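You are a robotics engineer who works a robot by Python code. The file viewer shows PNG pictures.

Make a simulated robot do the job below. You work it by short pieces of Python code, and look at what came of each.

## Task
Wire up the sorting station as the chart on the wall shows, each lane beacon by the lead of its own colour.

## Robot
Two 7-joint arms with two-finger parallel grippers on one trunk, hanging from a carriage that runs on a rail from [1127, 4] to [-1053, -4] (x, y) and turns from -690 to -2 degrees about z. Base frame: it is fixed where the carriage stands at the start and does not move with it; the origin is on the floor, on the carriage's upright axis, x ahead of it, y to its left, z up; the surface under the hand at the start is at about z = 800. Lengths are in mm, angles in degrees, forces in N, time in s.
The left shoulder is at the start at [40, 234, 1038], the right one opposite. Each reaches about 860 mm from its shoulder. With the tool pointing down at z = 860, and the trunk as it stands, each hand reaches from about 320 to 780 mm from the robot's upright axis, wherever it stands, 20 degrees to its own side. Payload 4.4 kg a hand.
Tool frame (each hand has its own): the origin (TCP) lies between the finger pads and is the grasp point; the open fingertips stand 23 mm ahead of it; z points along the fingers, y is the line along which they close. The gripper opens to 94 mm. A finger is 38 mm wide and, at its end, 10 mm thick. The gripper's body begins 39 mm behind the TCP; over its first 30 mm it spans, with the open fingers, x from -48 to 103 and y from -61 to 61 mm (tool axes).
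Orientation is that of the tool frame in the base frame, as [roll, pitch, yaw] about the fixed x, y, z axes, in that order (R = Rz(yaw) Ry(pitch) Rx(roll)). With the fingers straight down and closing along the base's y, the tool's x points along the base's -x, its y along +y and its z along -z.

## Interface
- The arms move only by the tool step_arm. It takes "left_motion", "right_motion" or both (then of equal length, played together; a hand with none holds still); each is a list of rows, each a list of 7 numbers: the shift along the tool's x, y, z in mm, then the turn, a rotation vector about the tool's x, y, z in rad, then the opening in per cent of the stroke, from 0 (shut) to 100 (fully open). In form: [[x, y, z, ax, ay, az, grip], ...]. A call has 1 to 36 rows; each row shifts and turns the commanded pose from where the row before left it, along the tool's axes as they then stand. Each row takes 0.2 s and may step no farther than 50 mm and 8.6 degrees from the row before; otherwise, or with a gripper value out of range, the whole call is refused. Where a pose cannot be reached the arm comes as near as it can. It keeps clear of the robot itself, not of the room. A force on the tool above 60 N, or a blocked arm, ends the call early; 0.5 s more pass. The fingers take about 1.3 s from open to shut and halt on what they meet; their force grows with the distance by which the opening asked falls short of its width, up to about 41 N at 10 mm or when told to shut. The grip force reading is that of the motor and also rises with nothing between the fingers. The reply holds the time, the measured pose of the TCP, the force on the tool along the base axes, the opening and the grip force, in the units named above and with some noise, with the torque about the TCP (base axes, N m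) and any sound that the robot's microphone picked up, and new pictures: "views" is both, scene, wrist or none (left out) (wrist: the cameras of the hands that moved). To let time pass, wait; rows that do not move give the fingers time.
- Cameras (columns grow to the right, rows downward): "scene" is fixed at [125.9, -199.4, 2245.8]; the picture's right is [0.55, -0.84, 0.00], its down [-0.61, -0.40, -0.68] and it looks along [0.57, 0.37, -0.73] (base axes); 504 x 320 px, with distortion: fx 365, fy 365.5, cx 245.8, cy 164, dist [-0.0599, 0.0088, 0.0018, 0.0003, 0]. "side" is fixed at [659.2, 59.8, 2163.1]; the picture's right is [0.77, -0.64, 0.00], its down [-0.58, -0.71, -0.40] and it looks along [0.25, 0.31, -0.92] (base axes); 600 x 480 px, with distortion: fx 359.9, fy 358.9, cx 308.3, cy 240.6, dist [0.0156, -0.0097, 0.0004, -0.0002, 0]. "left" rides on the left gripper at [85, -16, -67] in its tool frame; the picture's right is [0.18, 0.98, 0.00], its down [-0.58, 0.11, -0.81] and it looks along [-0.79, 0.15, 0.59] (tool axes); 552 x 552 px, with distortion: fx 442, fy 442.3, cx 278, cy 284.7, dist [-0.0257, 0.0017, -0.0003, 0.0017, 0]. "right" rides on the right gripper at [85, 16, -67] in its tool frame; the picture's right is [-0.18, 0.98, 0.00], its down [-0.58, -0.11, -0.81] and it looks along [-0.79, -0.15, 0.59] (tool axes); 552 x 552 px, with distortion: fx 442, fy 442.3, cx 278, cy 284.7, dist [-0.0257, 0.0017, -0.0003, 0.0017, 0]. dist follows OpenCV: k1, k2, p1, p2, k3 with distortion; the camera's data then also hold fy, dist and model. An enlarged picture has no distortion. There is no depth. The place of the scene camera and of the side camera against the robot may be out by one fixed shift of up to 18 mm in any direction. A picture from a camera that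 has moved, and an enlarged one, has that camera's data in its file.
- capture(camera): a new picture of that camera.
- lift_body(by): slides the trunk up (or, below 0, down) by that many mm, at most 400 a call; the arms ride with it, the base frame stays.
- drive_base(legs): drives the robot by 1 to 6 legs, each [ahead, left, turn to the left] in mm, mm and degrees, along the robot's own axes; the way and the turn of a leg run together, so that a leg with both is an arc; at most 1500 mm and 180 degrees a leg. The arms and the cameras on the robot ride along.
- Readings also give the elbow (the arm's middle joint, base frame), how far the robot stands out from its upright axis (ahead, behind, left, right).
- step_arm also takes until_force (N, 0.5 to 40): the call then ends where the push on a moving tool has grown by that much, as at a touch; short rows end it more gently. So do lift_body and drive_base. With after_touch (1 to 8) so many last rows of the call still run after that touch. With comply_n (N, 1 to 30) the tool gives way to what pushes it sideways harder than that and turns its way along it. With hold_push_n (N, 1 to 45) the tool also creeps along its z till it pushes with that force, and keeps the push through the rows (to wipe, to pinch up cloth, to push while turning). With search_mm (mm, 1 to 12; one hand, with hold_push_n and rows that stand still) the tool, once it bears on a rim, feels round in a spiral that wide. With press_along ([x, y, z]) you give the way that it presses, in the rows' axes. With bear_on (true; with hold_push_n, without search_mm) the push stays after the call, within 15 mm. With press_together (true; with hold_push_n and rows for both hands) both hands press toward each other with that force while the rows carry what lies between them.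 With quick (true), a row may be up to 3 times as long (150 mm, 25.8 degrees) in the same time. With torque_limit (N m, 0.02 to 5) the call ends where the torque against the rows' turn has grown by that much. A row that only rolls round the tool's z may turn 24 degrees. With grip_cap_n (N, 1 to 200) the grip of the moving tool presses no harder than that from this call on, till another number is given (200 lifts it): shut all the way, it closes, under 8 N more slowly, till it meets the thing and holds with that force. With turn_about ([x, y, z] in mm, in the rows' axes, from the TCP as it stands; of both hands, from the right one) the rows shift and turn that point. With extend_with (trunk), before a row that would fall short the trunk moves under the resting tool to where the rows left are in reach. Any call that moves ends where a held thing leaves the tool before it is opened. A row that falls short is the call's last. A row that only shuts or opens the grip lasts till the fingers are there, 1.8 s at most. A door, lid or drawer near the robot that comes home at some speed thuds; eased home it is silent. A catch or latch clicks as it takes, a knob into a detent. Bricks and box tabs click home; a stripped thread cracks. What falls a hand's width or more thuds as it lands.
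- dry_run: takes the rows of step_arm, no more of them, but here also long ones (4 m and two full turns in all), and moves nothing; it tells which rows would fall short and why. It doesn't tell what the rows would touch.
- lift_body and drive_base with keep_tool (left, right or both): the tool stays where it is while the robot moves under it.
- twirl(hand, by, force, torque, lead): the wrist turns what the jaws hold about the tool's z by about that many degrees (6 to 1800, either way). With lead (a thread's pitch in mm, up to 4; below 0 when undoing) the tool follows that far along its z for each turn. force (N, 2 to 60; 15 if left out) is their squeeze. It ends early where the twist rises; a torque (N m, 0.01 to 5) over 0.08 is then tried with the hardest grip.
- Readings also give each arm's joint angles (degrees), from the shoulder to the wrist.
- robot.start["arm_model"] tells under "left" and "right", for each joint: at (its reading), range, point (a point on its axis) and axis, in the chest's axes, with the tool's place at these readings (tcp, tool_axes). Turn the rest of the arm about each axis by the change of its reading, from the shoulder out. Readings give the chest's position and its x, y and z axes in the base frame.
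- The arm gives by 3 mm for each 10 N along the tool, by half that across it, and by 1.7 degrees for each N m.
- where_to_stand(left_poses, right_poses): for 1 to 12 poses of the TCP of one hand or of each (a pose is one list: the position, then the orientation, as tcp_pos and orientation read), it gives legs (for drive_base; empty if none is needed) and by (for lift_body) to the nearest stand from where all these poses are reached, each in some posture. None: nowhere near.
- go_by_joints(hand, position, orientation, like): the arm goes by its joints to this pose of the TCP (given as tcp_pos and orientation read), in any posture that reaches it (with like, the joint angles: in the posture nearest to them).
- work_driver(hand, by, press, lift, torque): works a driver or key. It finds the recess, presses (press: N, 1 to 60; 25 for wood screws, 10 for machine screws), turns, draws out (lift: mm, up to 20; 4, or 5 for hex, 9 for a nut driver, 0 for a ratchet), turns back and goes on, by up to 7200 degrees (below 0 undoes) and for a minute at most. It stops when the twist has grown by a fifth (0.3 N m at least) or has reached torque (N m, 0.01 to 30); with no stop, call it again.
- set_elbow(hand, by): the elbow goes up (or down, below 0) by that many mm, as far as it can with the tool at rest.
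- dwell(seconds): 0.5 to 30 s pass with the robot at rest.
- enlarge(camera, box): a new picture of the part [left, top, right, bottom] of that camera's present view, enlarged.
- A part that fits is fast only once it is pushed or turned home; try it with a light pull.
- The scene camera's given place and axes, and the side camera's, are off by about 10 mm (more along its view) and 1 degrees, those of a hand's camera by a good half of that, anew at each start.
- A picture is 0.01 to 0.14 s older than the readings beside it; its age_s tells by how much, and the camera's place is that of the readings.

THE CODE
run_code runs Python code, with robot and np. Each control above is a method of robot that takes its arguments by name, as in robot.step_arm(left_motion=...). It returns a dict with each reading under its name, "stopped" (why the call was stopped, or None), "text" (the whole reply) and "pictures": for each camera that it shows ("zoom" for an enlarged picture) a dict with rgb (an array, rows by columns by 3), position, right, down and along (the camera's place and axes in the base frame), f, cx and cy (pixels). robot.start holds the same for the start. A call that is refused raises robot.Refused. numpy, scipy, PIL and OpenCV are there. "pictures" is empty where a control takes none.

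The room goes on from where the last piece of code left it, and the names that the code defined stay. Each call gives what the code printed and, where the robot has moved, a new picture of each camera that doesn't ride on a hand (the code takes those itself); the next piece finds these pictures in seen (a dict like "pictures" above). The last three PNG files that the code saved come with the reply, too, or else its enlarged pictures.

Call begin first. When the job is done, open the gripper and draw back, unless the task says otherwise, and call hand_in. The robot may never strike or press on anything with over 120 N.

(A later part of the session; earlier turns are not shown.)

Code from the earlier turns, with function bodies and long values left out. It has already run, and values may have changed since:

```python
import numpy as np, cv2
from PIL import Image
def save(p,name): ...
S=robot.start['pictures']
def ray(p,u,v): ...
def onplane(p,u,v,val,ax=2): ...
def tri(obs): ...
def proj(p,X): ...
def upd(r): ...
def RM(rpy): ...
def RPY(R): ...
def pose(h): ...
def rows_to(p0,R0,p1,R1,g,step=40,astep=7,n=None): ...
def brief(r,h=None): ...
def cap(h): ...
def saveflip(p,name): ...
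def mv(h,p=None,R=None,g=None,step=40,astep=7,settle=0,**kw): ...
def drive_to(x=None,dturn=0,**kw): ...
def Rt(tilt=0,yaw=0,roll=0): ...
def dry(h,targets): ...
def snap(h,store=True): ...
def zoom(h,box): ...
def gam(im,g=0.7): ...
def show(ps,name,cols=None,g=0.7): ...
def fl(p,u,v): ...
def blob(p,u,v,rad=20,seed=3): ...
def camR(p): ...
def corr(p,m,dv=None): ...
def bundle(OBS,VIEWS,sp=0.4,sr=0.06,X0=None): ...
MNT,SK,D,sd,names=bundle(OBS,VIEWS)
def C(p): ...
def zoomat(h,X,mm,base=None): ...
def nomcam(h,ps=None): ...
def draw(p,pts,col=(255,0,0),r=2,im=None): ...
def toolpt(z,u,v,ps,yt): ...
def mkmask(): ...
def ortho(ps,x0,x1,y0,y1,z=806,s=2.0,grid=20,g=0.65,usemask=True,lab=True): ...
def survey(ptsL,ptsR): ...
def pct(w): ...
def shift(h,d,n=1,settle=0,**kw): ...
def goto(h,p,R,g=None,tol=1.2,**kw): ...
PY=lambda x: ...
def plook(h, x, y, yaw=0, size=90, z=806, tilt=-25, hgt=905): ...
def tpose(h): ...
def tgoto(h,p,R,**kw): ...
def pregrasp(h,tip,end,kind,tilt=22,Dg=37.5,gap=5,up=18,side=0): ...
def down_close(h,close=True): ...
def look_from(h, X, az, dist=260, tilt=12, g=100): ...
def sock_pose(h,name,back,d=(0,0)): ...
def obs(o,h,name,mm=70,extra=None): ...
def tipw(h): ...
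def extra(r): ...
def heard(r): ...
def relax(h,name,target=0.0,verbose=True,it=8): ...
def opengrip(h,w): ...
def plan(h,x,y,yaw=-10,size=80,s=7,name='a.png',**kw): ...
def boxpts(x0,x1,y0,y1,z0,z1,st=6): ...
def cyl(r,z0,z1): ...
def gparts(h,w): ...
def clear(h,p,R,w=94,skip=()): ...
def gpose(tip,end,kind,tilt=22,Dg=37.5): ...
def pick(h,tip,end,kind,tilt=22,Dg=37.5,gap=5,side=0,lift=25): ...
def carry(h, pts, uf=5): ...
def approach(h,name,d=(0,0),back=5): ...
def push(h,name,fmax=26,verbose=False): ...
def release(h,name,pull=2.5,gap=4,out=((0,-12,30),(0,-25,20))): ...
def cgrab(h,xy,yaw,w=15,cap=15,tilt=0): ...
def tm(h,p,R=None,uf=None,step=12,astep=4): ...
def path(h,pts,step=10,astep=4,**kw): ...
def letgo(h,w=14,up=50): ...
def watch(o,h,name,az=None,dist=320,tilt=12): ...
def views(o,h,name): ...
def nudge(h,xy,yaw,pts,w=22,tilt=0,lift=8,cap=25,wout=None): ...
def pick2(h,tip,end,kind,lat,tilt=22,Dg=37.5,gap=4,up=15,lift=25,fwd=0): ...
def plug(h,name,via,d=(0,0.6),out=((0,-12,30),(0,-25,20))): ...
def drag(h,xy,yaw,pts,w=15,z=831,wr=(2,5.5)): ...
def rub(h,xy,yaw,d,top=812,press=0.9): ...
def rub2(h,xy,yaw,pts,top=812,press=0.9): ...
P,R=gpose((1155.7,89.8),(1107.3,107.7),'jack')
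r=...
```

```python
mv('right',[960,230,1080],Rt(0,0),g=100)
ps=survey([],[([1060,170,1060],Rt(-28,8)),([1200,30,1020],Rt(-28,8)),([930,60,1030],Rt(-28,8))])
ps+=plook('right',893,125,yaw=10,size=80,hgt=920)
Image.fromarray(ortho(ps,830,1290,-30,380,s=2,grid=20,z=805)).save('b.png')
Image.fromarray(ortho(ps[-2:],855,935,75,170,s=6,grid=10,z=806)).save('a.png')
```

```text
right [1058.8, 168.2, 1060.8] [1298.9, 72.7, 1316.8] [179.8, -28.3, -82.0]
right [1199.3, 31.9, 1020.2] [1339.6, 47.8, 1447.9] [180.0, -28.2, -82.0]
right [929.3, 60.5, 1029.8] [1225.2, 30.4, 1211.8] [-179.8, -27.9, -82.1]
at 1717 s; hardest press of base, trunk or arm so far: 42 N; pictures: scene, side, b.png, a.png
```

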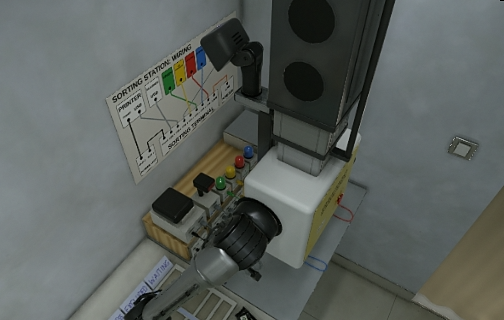

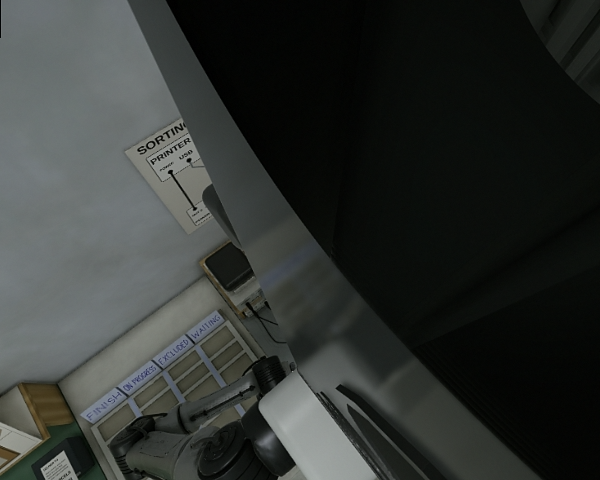

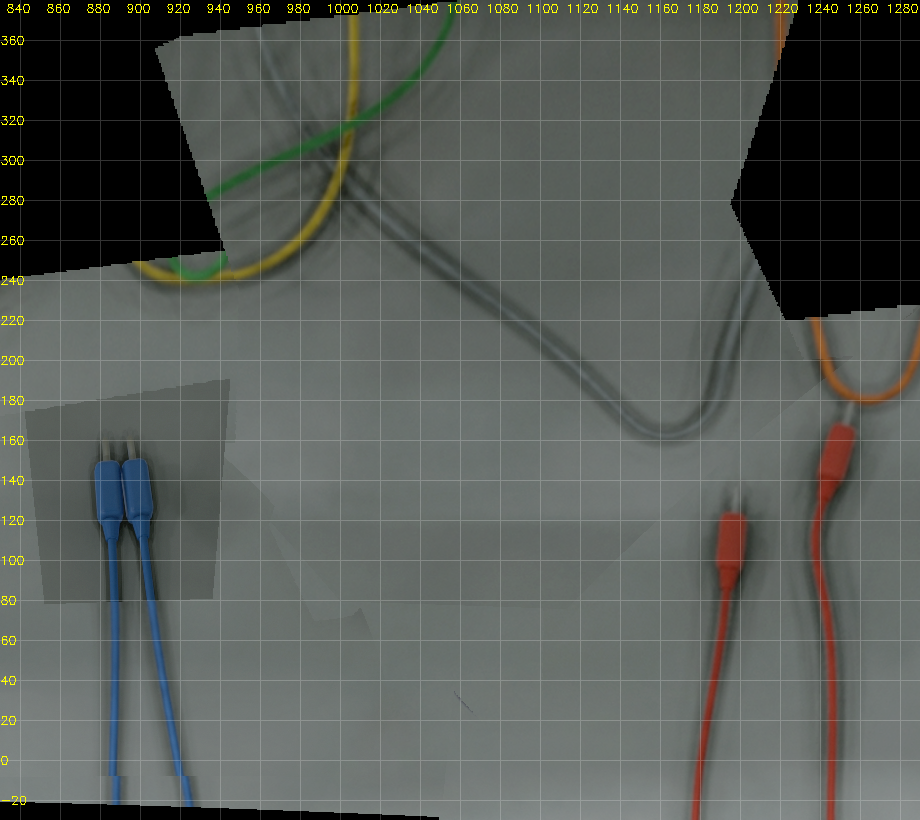

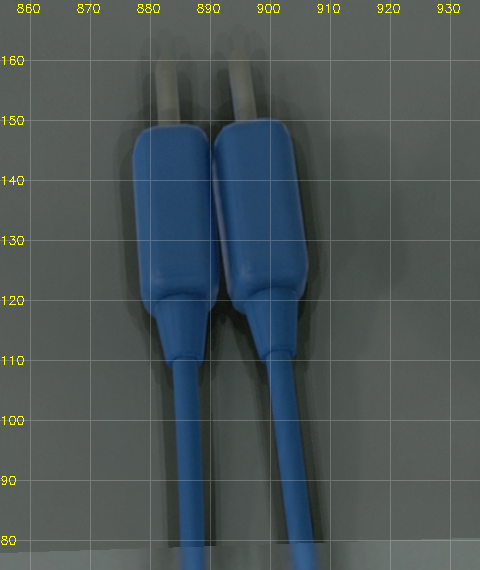

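```python
mv('right',[905,120,930],Rt(0,3),g=0)
rub2('right',(903.5,133),3,[(945,131,-10)],top=813,press=1.2)
mv('right',[920,60,940],Rt(-15,5),g=100)
ps=plan('right',915,132,yaw=10,size=110,s=6,hgt=920)
```

```text
touch True [-1.1 -1.5  1.1]
[-0.1, -0.7, 3.3]
[-1.7, -0.1, 2.7] None
at 1731 s; hardest press of base, trunk or arm so far: 42 N; pictures: scene, side, a.png
```

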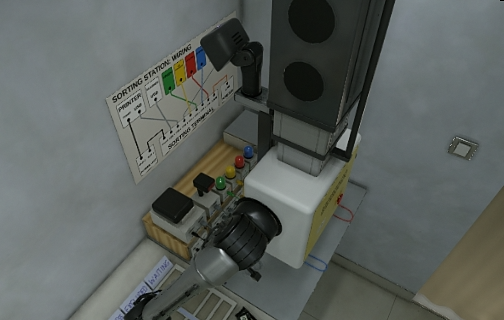

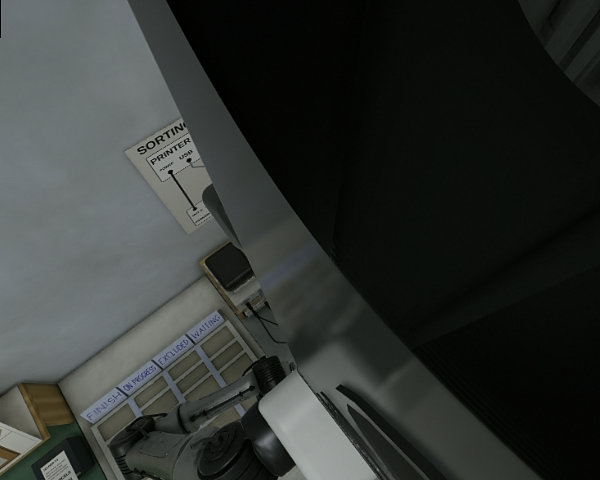

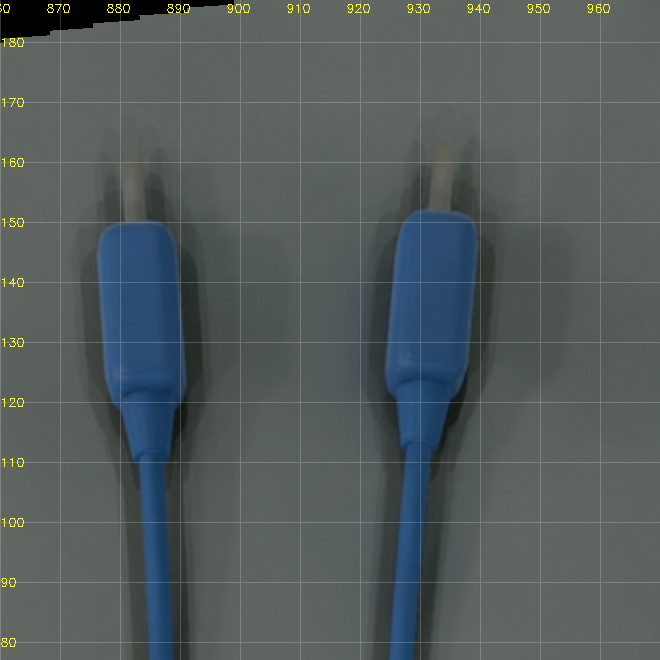

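```python
ims=pick('right',(934,163.5),(929.8,112.5),'jack')
s,i2=plug('right','L3',[(1020,190,890,-15),(1105,290,890,-8),(1108,350,850)],d=(0.8,0.3))
show(ims[1:]+i2,'a.png',3)
if s=='home':
    mv('right',[1120,250,1020],Rt(0,0),g=100)
    mv('right',[1180,100,1000],Rt(-15,0))
    ps=plan('right',1220,128,yaw=10,size=120,s=5.5,hgt=925,name='b.png')
```

```text
clear {}
touch True off [ 1.37 -1.62 -0.02] F [0.0, 0.2, 0.1]
w 11.7 gf 41.1 F [-0.6, 0.5, -0.9] tip in tool [-32.76   0.    36.01]
lifted [-0.1, 0.4, 0.5] 11.7 None
clear at home {'fing-panel': 4.2, 'box-panel': 4.4}
err was [-0.8   0.76  0.01] F [-0.2, 0.6, 0.2] o [179.9, 21.7, -89.9]
-2.9/-0 -1.8/1 -0.7/-1 1.5/0 1.2/-0 2.9/0 4.7/-0 4.2/1 6.2/2 6.9/3 7.4/4 10.5/3 10.9/4 11.1/5 11.7/8 12.5/8 12.7/9 13.5/12 13.6/12 15.3/9*heard: snap 15.7/12 15.8/12 15.9/17
home tip [ 0.44 15.94  0.96] F [ -1.1 -16.7   2.1] w 11.7
pull [1.2, 2.8, -0.9] moved 0.0 []
rest [ 0.44 15.94  0.96] [-0.5, -0.5, -0.7]
at 1796 s; hardest press of base, trunk or arm so far: 42 N; pictures: scene, side, a.png, b.png
```

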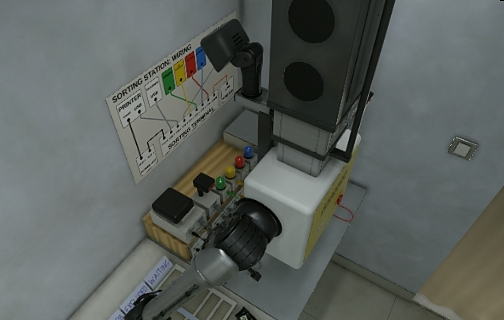

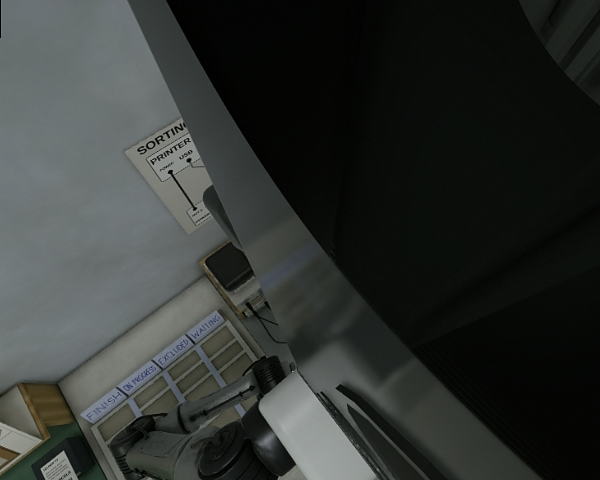

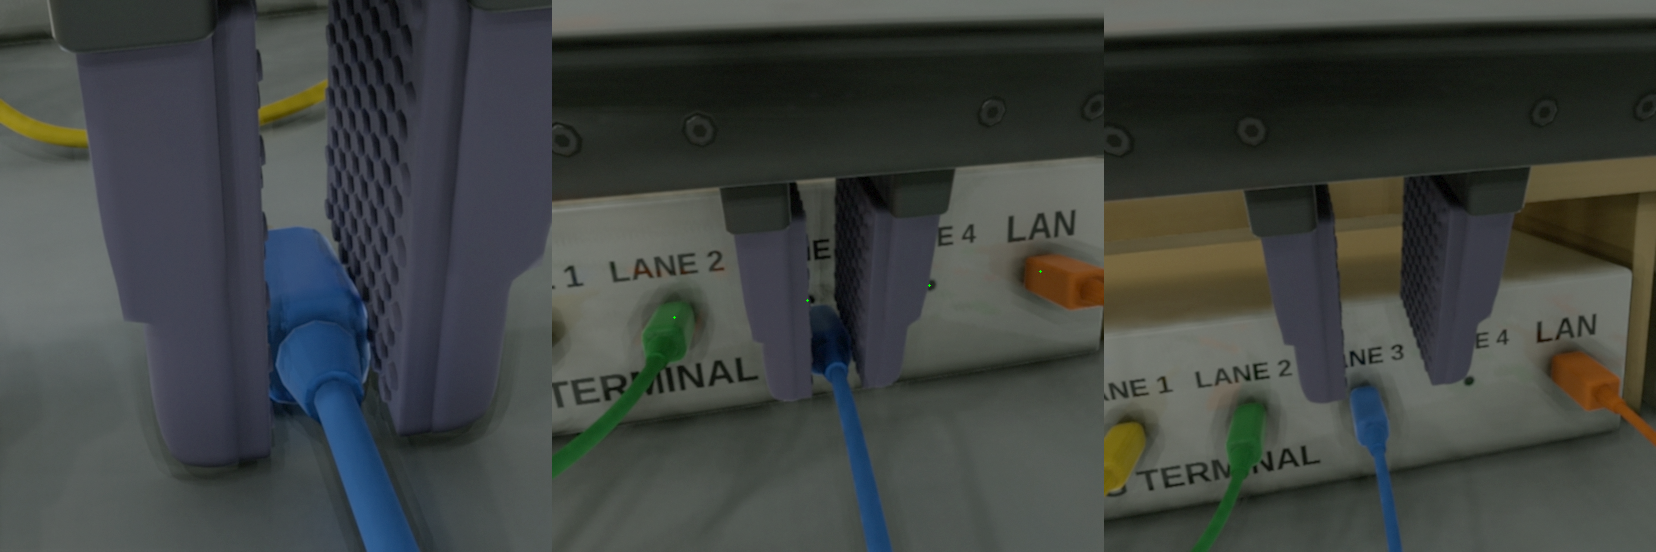

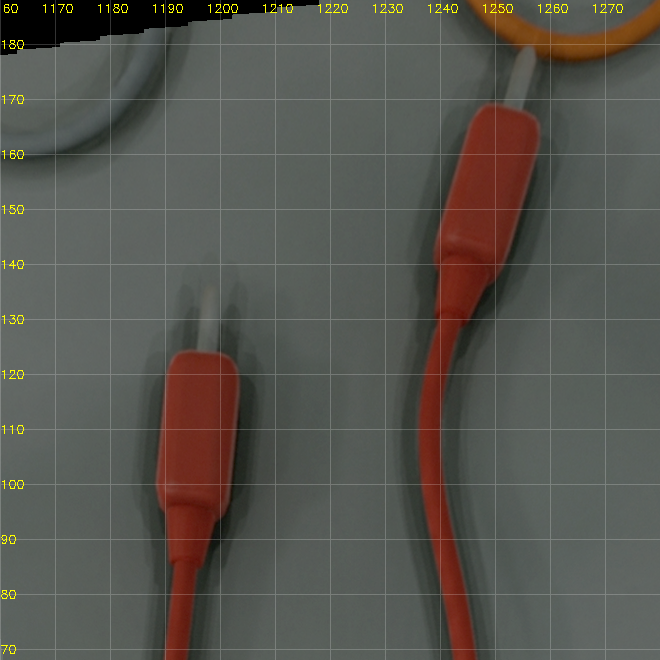

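```python
ims=pick('right',(1198,136),(1193.6,85.3),'jack')
s,i2=plug('right','L4',[(1120,190,900,10),(1125,330,900,0),(1152,368,880)],d=(0.8,0.5),out=((0,-10,28),(-20,-15,30)))
show(ims[1:]+i2,'a.png',3)
if s=='home':
    mv('right',[1130,280,1030],Rt(0,0),g=100)
    ps=survey([],[([1250,80,1050],Rt(-25,5)),([1080,90,1040],Rt(-28,8)),([900,50,1030],Rt(-28,8))])
    Image.fromarray(ortho(ps,780,1400,0,320,s=1.9,grid=20,z=805)).save('b.png')
```

```text
clear {}
touch True off [ 0.16 -0.13 -0.72] F [-0.1, 0.3, 0.1]
w 11.6 gf 41.3 F [-0.4, 0.2, 0.1] tip in tool [-31.62   0.    35.36]
lifted [0.1, 0.0, -0.9] 11.6 None
clear at home {'fing-panel': 2.9, 'box-panel': 2.8}
err was [-0.72  1.26  0.36] F [0.6, 0.3, 0.4] o [-180.0, 21.8, -89.9]
-2.5/1 -0.6/0 0.7/0 1.4/0 1.2/0 4.0/1 4.1/2 5.4/1 5.7/2 6.4/5 8.1/3 9.0/4 9.5/5 11.1/6 11.6/7 11.1/9 11.2/10 11.3/11 14.4/9*heard: snap 14.6/11 14.6/12 14.8/15
home tip [ 0.33 14.77  0.89] F [ -1.1 -15.    1.1] w 11.6
pull [0.0, 1.4, -0.4] moved 0.01 []
rest [ 0.29 14.85  0.84] [0.7, -1.7, 0.7]
right [1248.8, 79.8, 1049.5] [1337.0, 44.1, 1490.1] [-179.7, -24.7, -85.2]
right [1080.9, 89.9, 1039.5] [1319.2, 76.9, 1373.8] [179.8, -28.4, -82.0]
right [899.8, 47.9, 1030.3] [1215.5, 107.8, 1209.4] [179.7, -27.8, -81.8]
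at 1862 s; hardest press of base, trunk or arm so far: 42 N; pictures: scene, side, a.png, b.png
```

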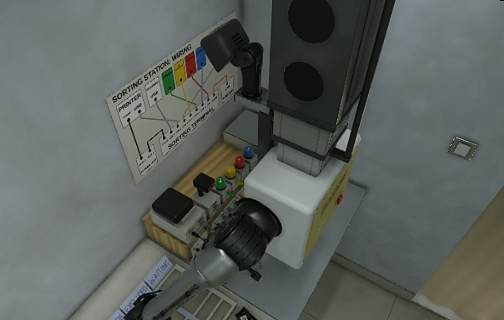

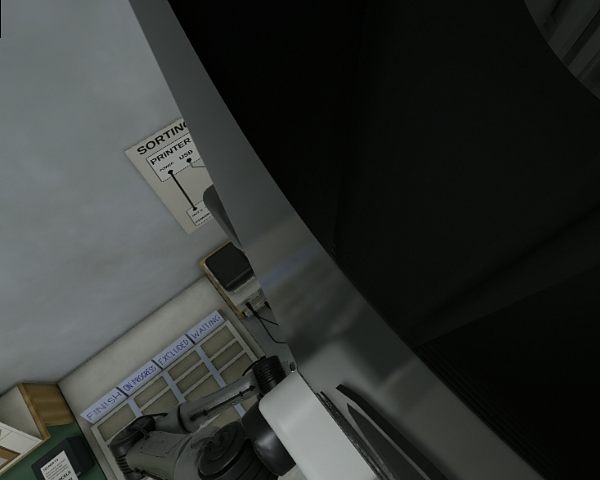

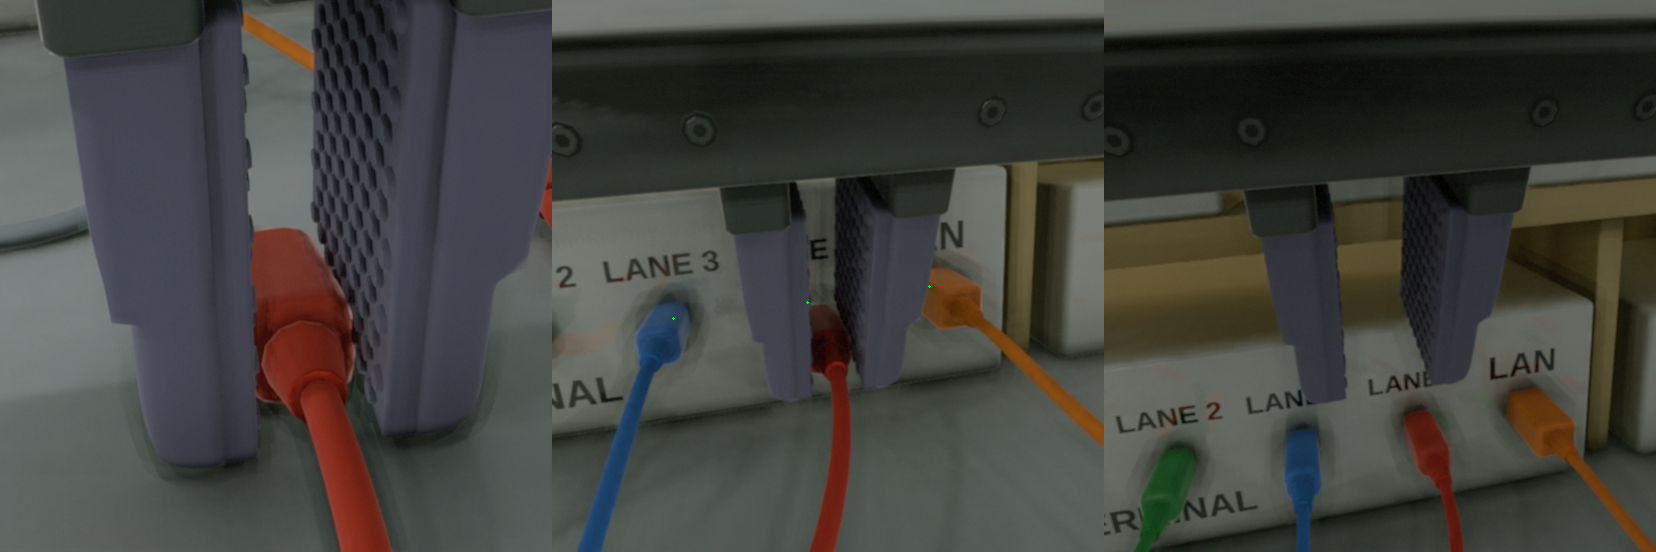

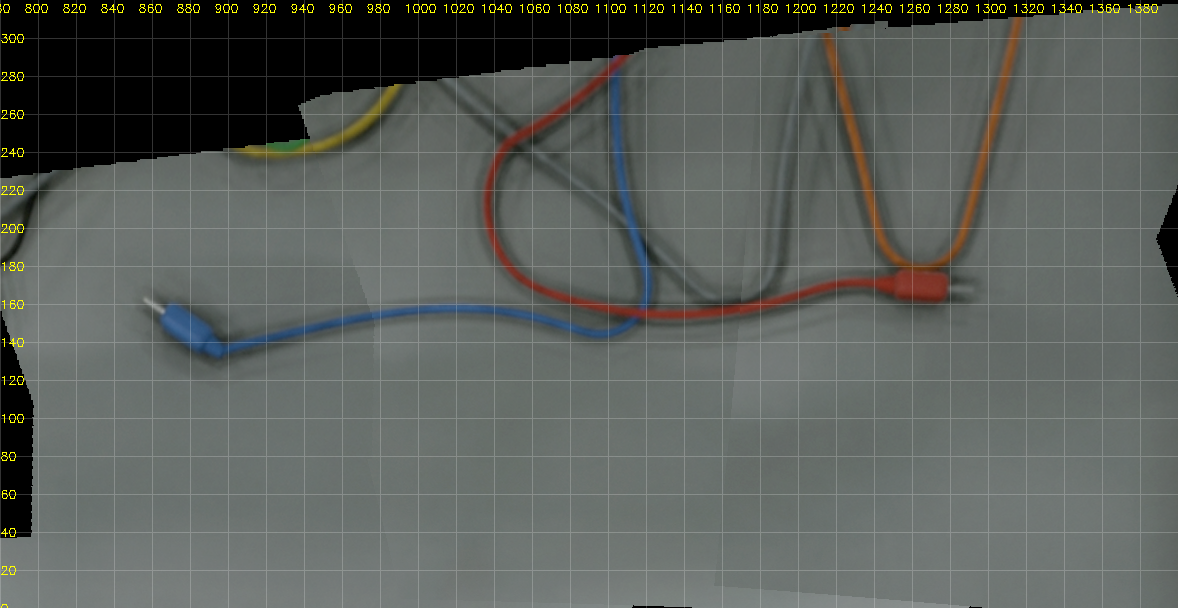

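```python
mv('right',[1150,90,1000],Rt(0,-45),g=0); mv('right',[1262,130,950],Rt(0,-90))
rub2('right',(1264,166),-92,[(1260,122,-98)],top=813,press=1.2)
mv('right',[1210,80,960],Rt(-15,-40),g=100)
ps=plan('right',1260,135,yaw=-40,size=110,s=6,hgt=930)
```

```text
touch True [-0.7  1.9  1.1]
[-0.9, -0.3, 4.3]
[1.0, -0.4, 4.3] stopped in row 7 (right hand): the force on the tool changed by as much as was asked; the commanded pose now lies on the row's line, as far along as the tool got
at 1879 s; hardest press of base, trunk or arm so far: 42 N; pictures: scene, side, a.png
```

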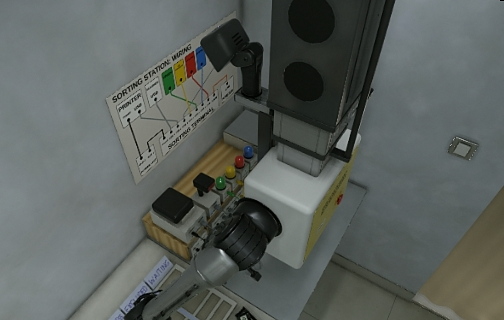

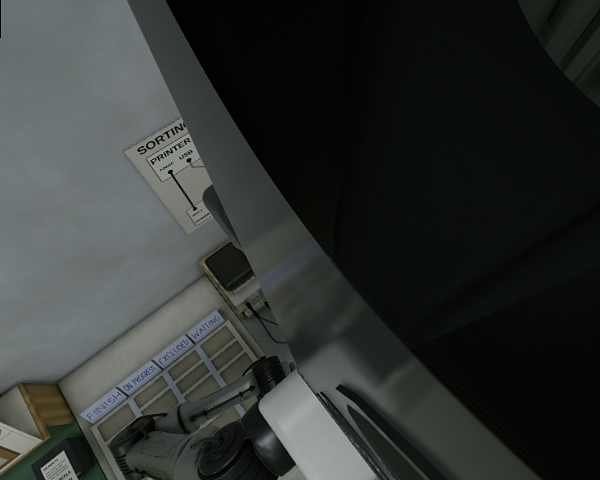

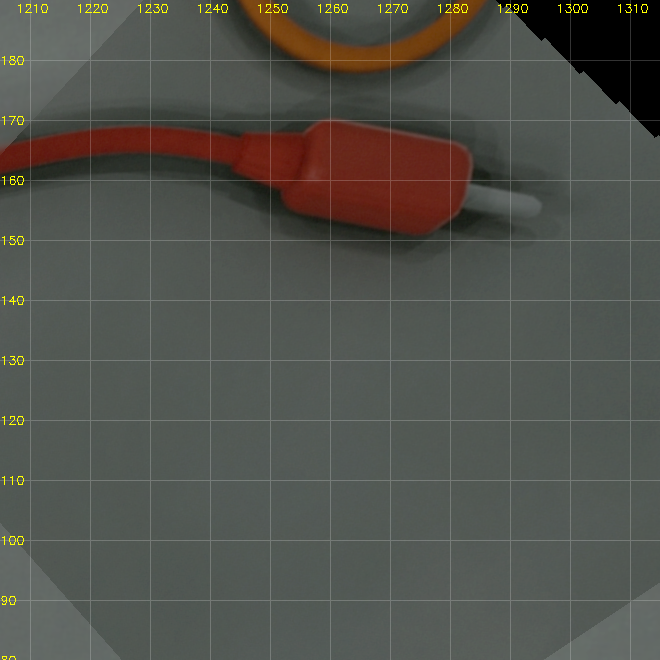

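```python
mv('right',[1215,130,940],Rt(0,-86))
i=drag('right',(1221,166),-85,[(1212,150,-95),(1200,118,-105)],z=827,w=14)
mv('right',[1200,70,960],Rt(-15,-40),g=100)
ps=plan('right',1245,112,yaw=-40,size=110,s=6,hgt=930)
```

```text
touch True [-1.2 -0.1  1.7]
w 3.5 gf 17.2
at 1899 s; hardest press of base, trunk or arm so far: 42 N; pictures: scene, side, a.png
```

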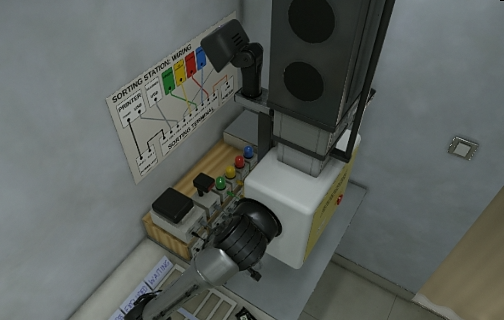

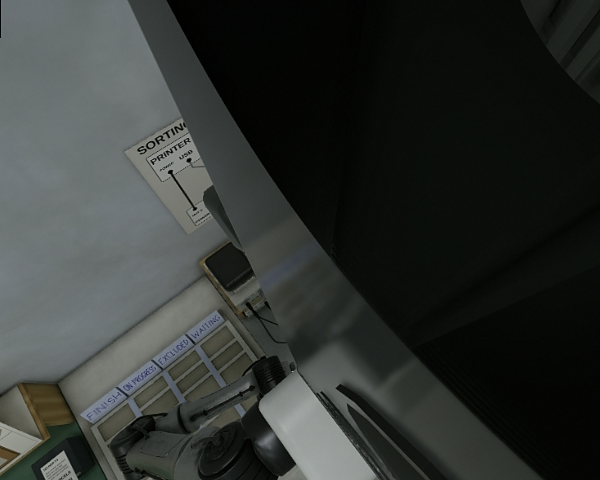

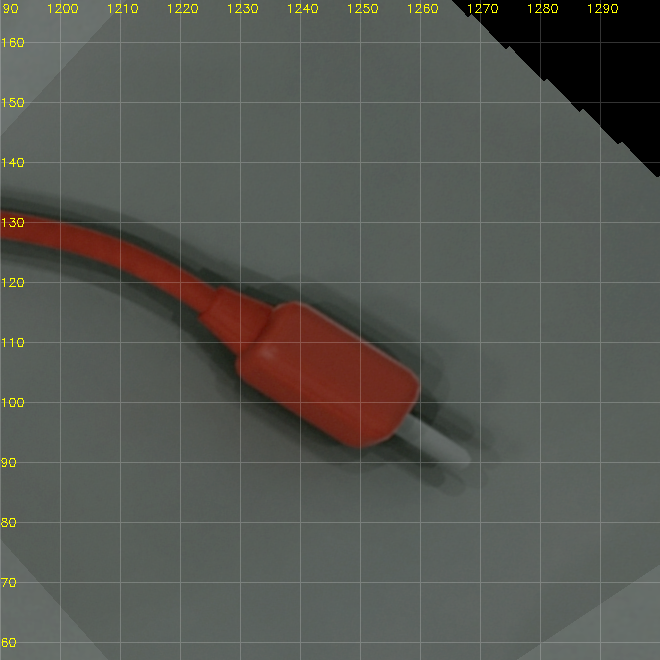

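```python
P,R=gpose((1268.2,90),(1224.8,116.5),'jack')
r=dry('right',[(P+[0,0,90],R),(P,R),(P+[0,0,100],R),([1130,170,1020],Rt(22,-55)),([1070,260,1020],Rt(22,-15)),([1058,370,998],Rt(22,0))])
if 'every row' in r['text']:
    mv('right',P+[-20,-20,130],Rt(15,-90))
    ims=pick('right',(1268.2,90),(1224.8,116.5),'jack')
    s,i2=plug('right','BR',[(1235,120,930,-95),(1150,210,1005,-45),(1075,300,1000,-12),(1058,345,985)],d=(0.5,0.4),out=((0,-18,25),(0,-30,25)))
    show(ims[1:]+i2,'a.png',3)
    if s=='home':
        mv('right',[1050,230,1080],Rt(0,0),g=100); mv('right',[920,100,1020],Rt(-15,20))
        ps=plan('right',890,145,yaw=25,size=130,s=5,hgt=930,name='b.png')
```

```text
every row is in reach
clear {}
touch True off [-0.68  0.94  0.68] F [0.1, 0.0, 0.2]
w 11.5 gf 41.2 F [-0.3, -0.1, 0.5] tip in tool [-32.29   0.    35.93]
lifted [-0.2, -0.4, 0.3] 11.5 None
clear at home {'fing-panel': 3.8, 'box-panel': 4.2}
err was [0.15 0.06 0.06] F [-0.9, 0.5, 0.6] o [-180.0, 22.0, -89.9]
-2.4/0 -2.0/0 0.1/-1 1.4/1 1.8/0 2.5/1 3.7/1 4.4/3 5.6/4 7.8/3 8.3/4 7.5/5 7.8/7 9.7/9 9.6/10 10.0/11 13.4/9 12.9/9*heard: snap 13.4/11 14.1/13
home tip [ 1.52 14.1   1.56] F [  0.5 -12.9   1.5] w 11.5
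pull [-0.5, 3.0, -1.2] moved -0.1 []
rest [ 1.66 14.06  1.58] [0.0, -0.2, 0.4]
at 1969 s; hardest press of base, trunk or arm so far: 42 N; pictures: scene, side, a.png, b.png
```

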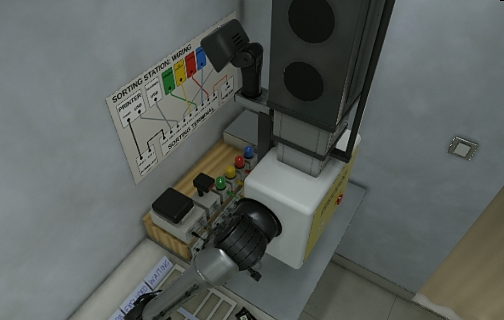

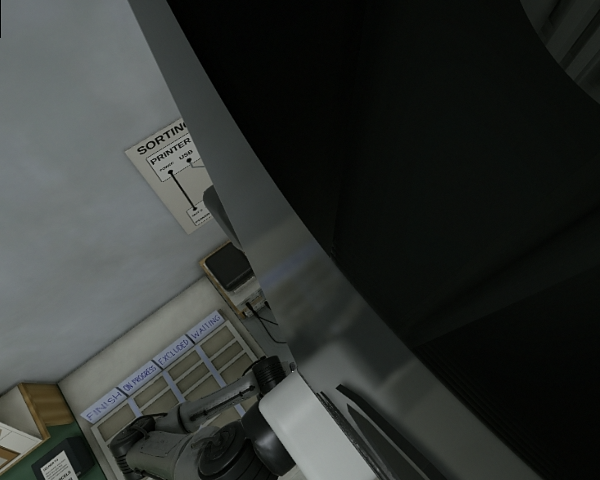

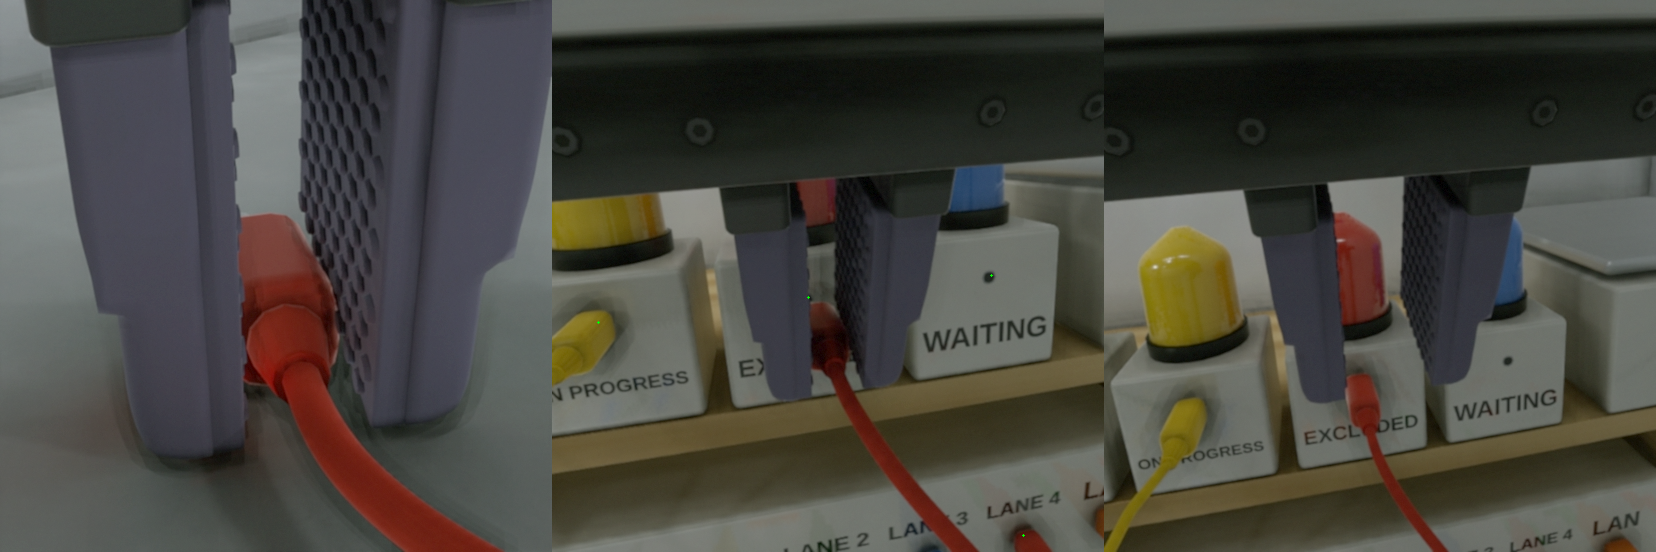

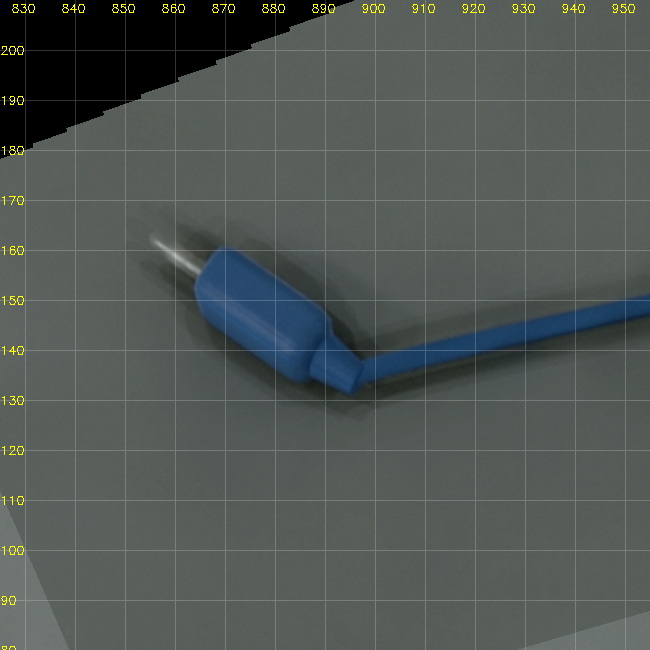

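```python
ims=pick('right',(855,162.8),(897.3,134.3),'jack')
s,i2=plug('right','BB',[(900,160,930,45),(1020,220,1020,20),(1125,300,1020,3),(1132,345,990)],d=(0.7,0.6),out=((0,-18,25),(0,-30,25)))
show(ims[1:]+i2,'a.png',3)
```

```text
clear {}
touch True off [-1.3  -0.25 -0.12] F [0.8, -0.6, 1.9]
w 11.3 gf 41.2 F [0.5, -0.1, -0.2] tip in tool [-30.43   0.    35.27]
lifted [0.2, 0.7, -0.1] 11.3 None
clear at home {'fing-panel': 1.9, 'box-panel': 2.8}
err was [-0.49  0.65 -0.9 ] F [0.0, -0.2, 0.0] o [-180.0, 22.0, -89.4]
-3.8/0 -1.2/0 -0.9/-0 0.7/0 2.0/-0 3.3/-0 3.6/2 6.2/3 6.7/4 6.7/3 7.9/4 8.3/5 10.6/7 11.0/7 11.2/9 10.5/12 14.0/9 14.3/9*heard: snap 15.4/10 15.5/12
home tip [ 1.24 15.48  0.37] F [ -1.7 -12.2   1. ] w 11.3
pull [0.5, 2.4, -0.3] moved -0.04 []
rest [ 1.17 15.41  0.3 ] [0.0, 0.1, 0.6]
at 2033 s; hardest press of base, trunk or arm so far: 42 N; pictures: scene, side, a.png
```

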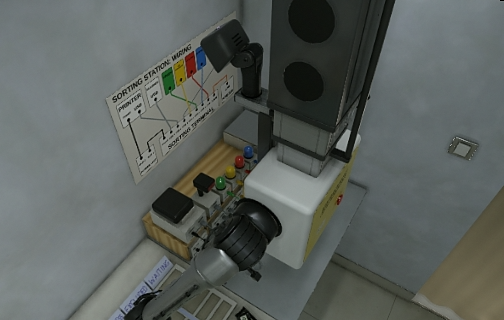

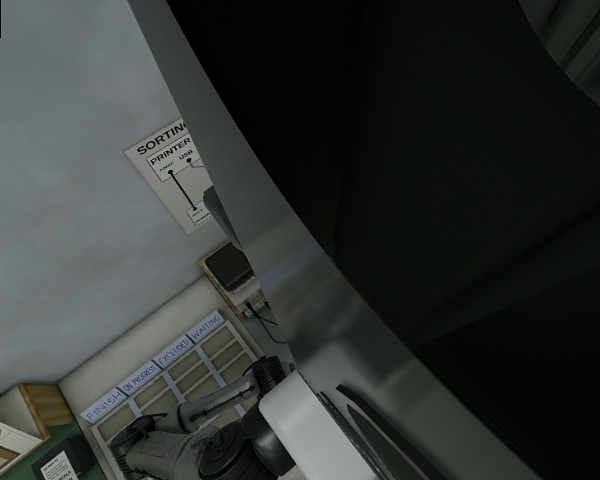

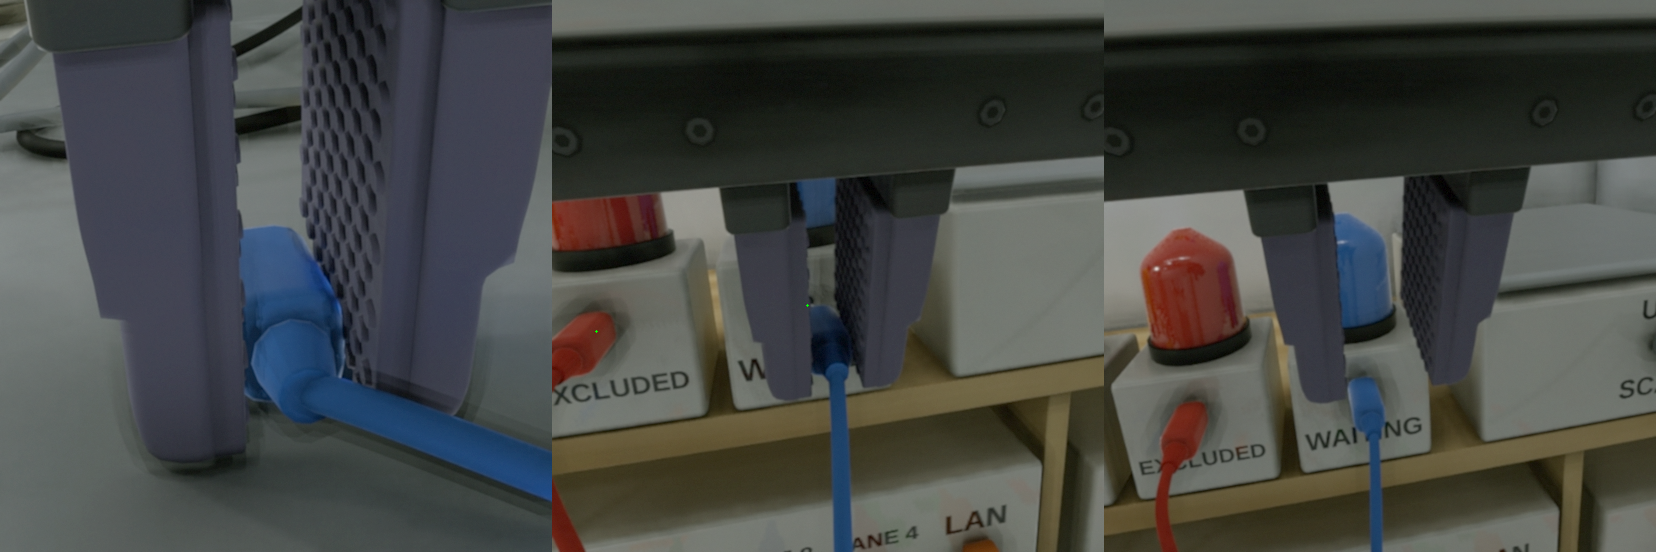

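```python
mv('right',[1130,280,1100],Rt(5,0),g=100)
tiles={}
def inspect(h,names,az,dist=400,tilt=0,zmin=1060):
    X=np.mean([SK[n] for n in names],0)+[0,-15,0]
    Po,Ro=look_from(h,X,az,dist,tilt); 
    while Po[2]<zmin: dist+=20; Po,Ro=look_from(h,X,az,dist,tilt)
    cl=clear(h,Po,Ro); assert not cl,cl
    r=mv(h,Po,Ro,settle=2); print(names,Po,r[h+'_tcp_pos'],r[h+'_elbow'])
    for n in names:
        z=zoomat(h,SK[n]+[0,-12,0],60); im=np.ascontiguousarray(cv2.resize(z['rgb'][::-1,::-1],(330,330),interpolation=cv2.INTER_AREA))
        cv2.putText(im,n,(5,20),0,0.7,(255,255,255),2); tiles[n]=im
inspect('right',['BG','BY','BR'],50,340,8)
inspect('right',['USB2','USB3','L1','L2'],50,420,-5)
inspect('right',['PPOW','PUSB','SCAN'],50,340,8)
inspect('right',['OUT2','OUT1','TPOW','USB1'],50,420,-5)
inspect('right',['L3','L4','LAN','RLAN'],-50,440,-5)
inspect('right',['BB','SCALE'],-50,360,8)
order=['PPOW','PUSB','SCAN','BG','BY','BR','BB','SCALE','OUT2','OUT1','TPOW','USB1','USB2','USB3','L1','L2','L3','L4','LAN','RLAN']
show([tiles[n] for n in order],'a.png',5)
```

```text
['BG', 'BY', 'BR'] [1140.78  257.95 1084.11] [1140.1, 258.4, 1084.5] [1339.8, 60.3, 1446.8]
['USB2', 'USB3', 'L1', 'L2'] [1190.45  218.57 1070.49] [1191.8, 217.2, 1071.2] [1340.9, 58.0, 1465.8]
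['PPOW', 'PUSB', 'SCAN'] [ 894.07  256.93 1083.29] [893.2, 257.3, 1082.9] [1220.6, 136.4, 1215.6]
['OUT2', 'OUT1', 'TPOW', 'USB1'] [ 973.43  217.83 1070.09] [973.3, 216.9, 1070.8] [1266.3, 106.0, 1263.1]
['L3', 'L4', 'LAN', 'RLAN'] [ 993.14  216.48 1070.9 ] [993.9, 217.8, 1071.1] [1268.1, 39.3, 1257.8]
['BB', 'SCALE'] [1042.35  244.82 1093.77] [1041.5, 244.2, 1093.9] [1291.7, 42.2, 1298.1]
at 2046 s; hardest press of base, trunk or arm so far: 42 N; pictures: scene, side, a.png
```

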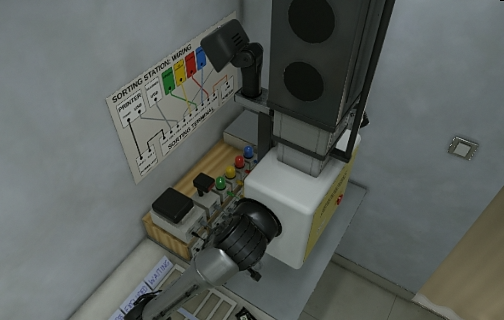

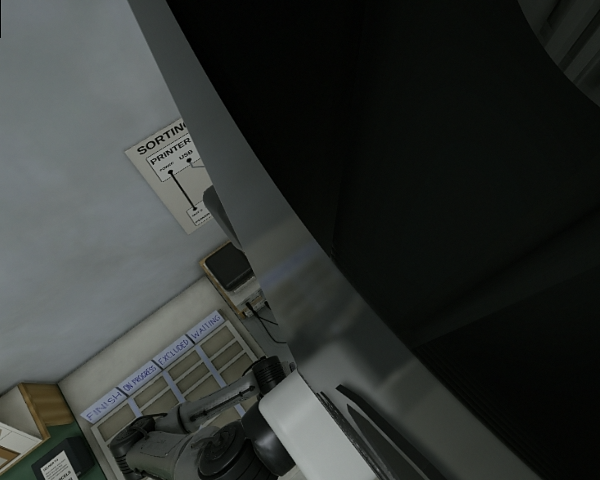

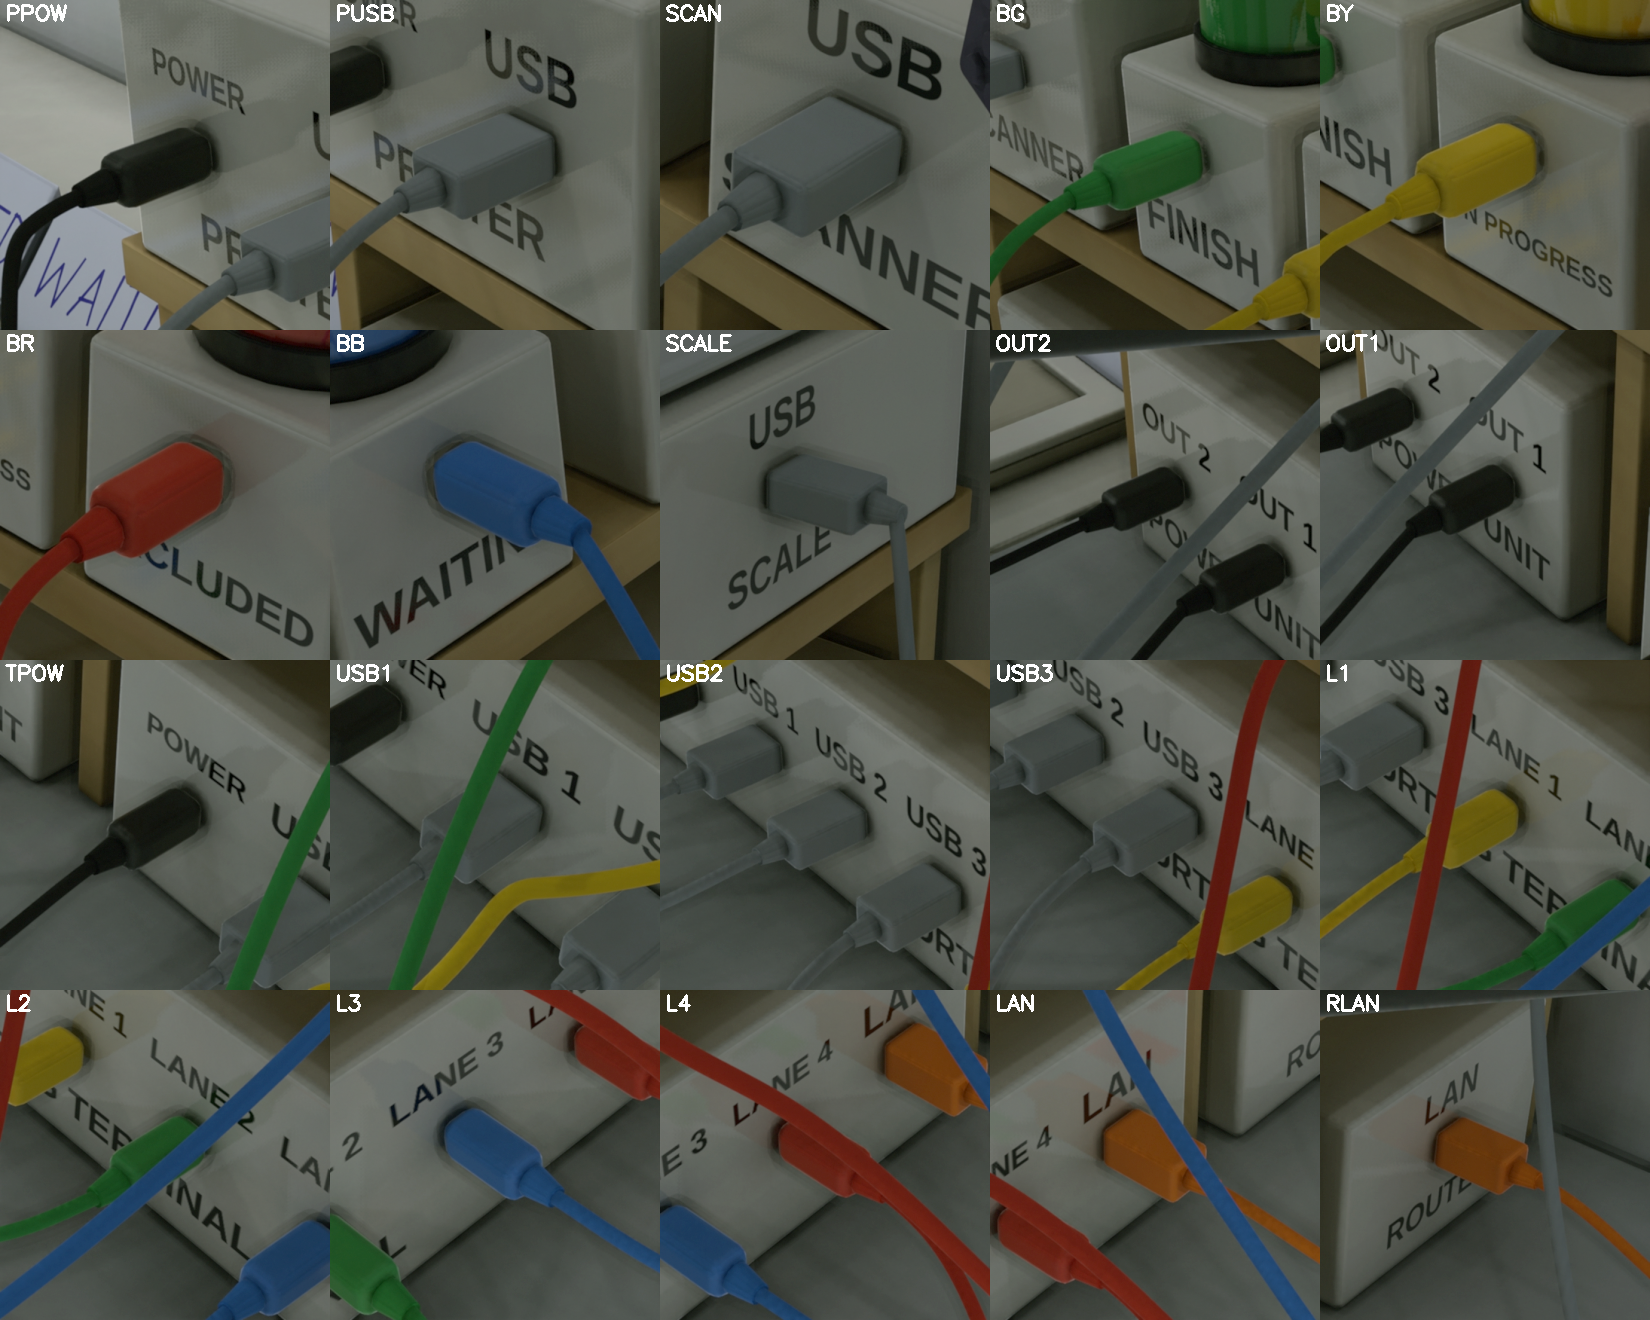

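```python
mv('right',[1050,200,1090],Rt(0,8),g=100,settle=2); mv('left',[700,200,1090],Rt(0,-8),g=100,settle=2)
r=upd(robot.lift_body(by=140)); r=upd(robot.dwell(seconds=3)); brief(r); print(heard(r))
a=snap('left',False); b=snap('right',False); show([a,b],'a.png')
z=robot.enlarge(camera='scene',box=[100,30,240,170])['pictures']['zoom']; save(z,'b.png')
n=robot.capture(camera='side')['pictures']['side']['rgb']
Image.fromarray(cv2.resize(np.hstack([S['side']['rgb'][280:480,0:280],n[280:480,0:280]]),None,fx=2,fy=2)).save('c.png')
```

```text
left p [ 700.5  200.3 1230.9] o [180.   -0.1 -98.3] F [ 0.6  0.5 -0.4] w 94.0 gf 0.1 elb [ 385.2  265.1 1335.4] q [  38   22  -93  133   38 -105   97]
right p [1051.6  198.9 1230. ] o [-179.7    0.2  -81.9] F [-0.8  0.6 -0.5] w 93.7 gf 0.1 elb [1318.3   49.5 1498.7] q [ -7  75 -44 142  39 -75  56]
[]
at 2054 s; hardest press of base, trunk or arm so far: 42 N; pictures: scene, side, a.png, b.png, c.png
```

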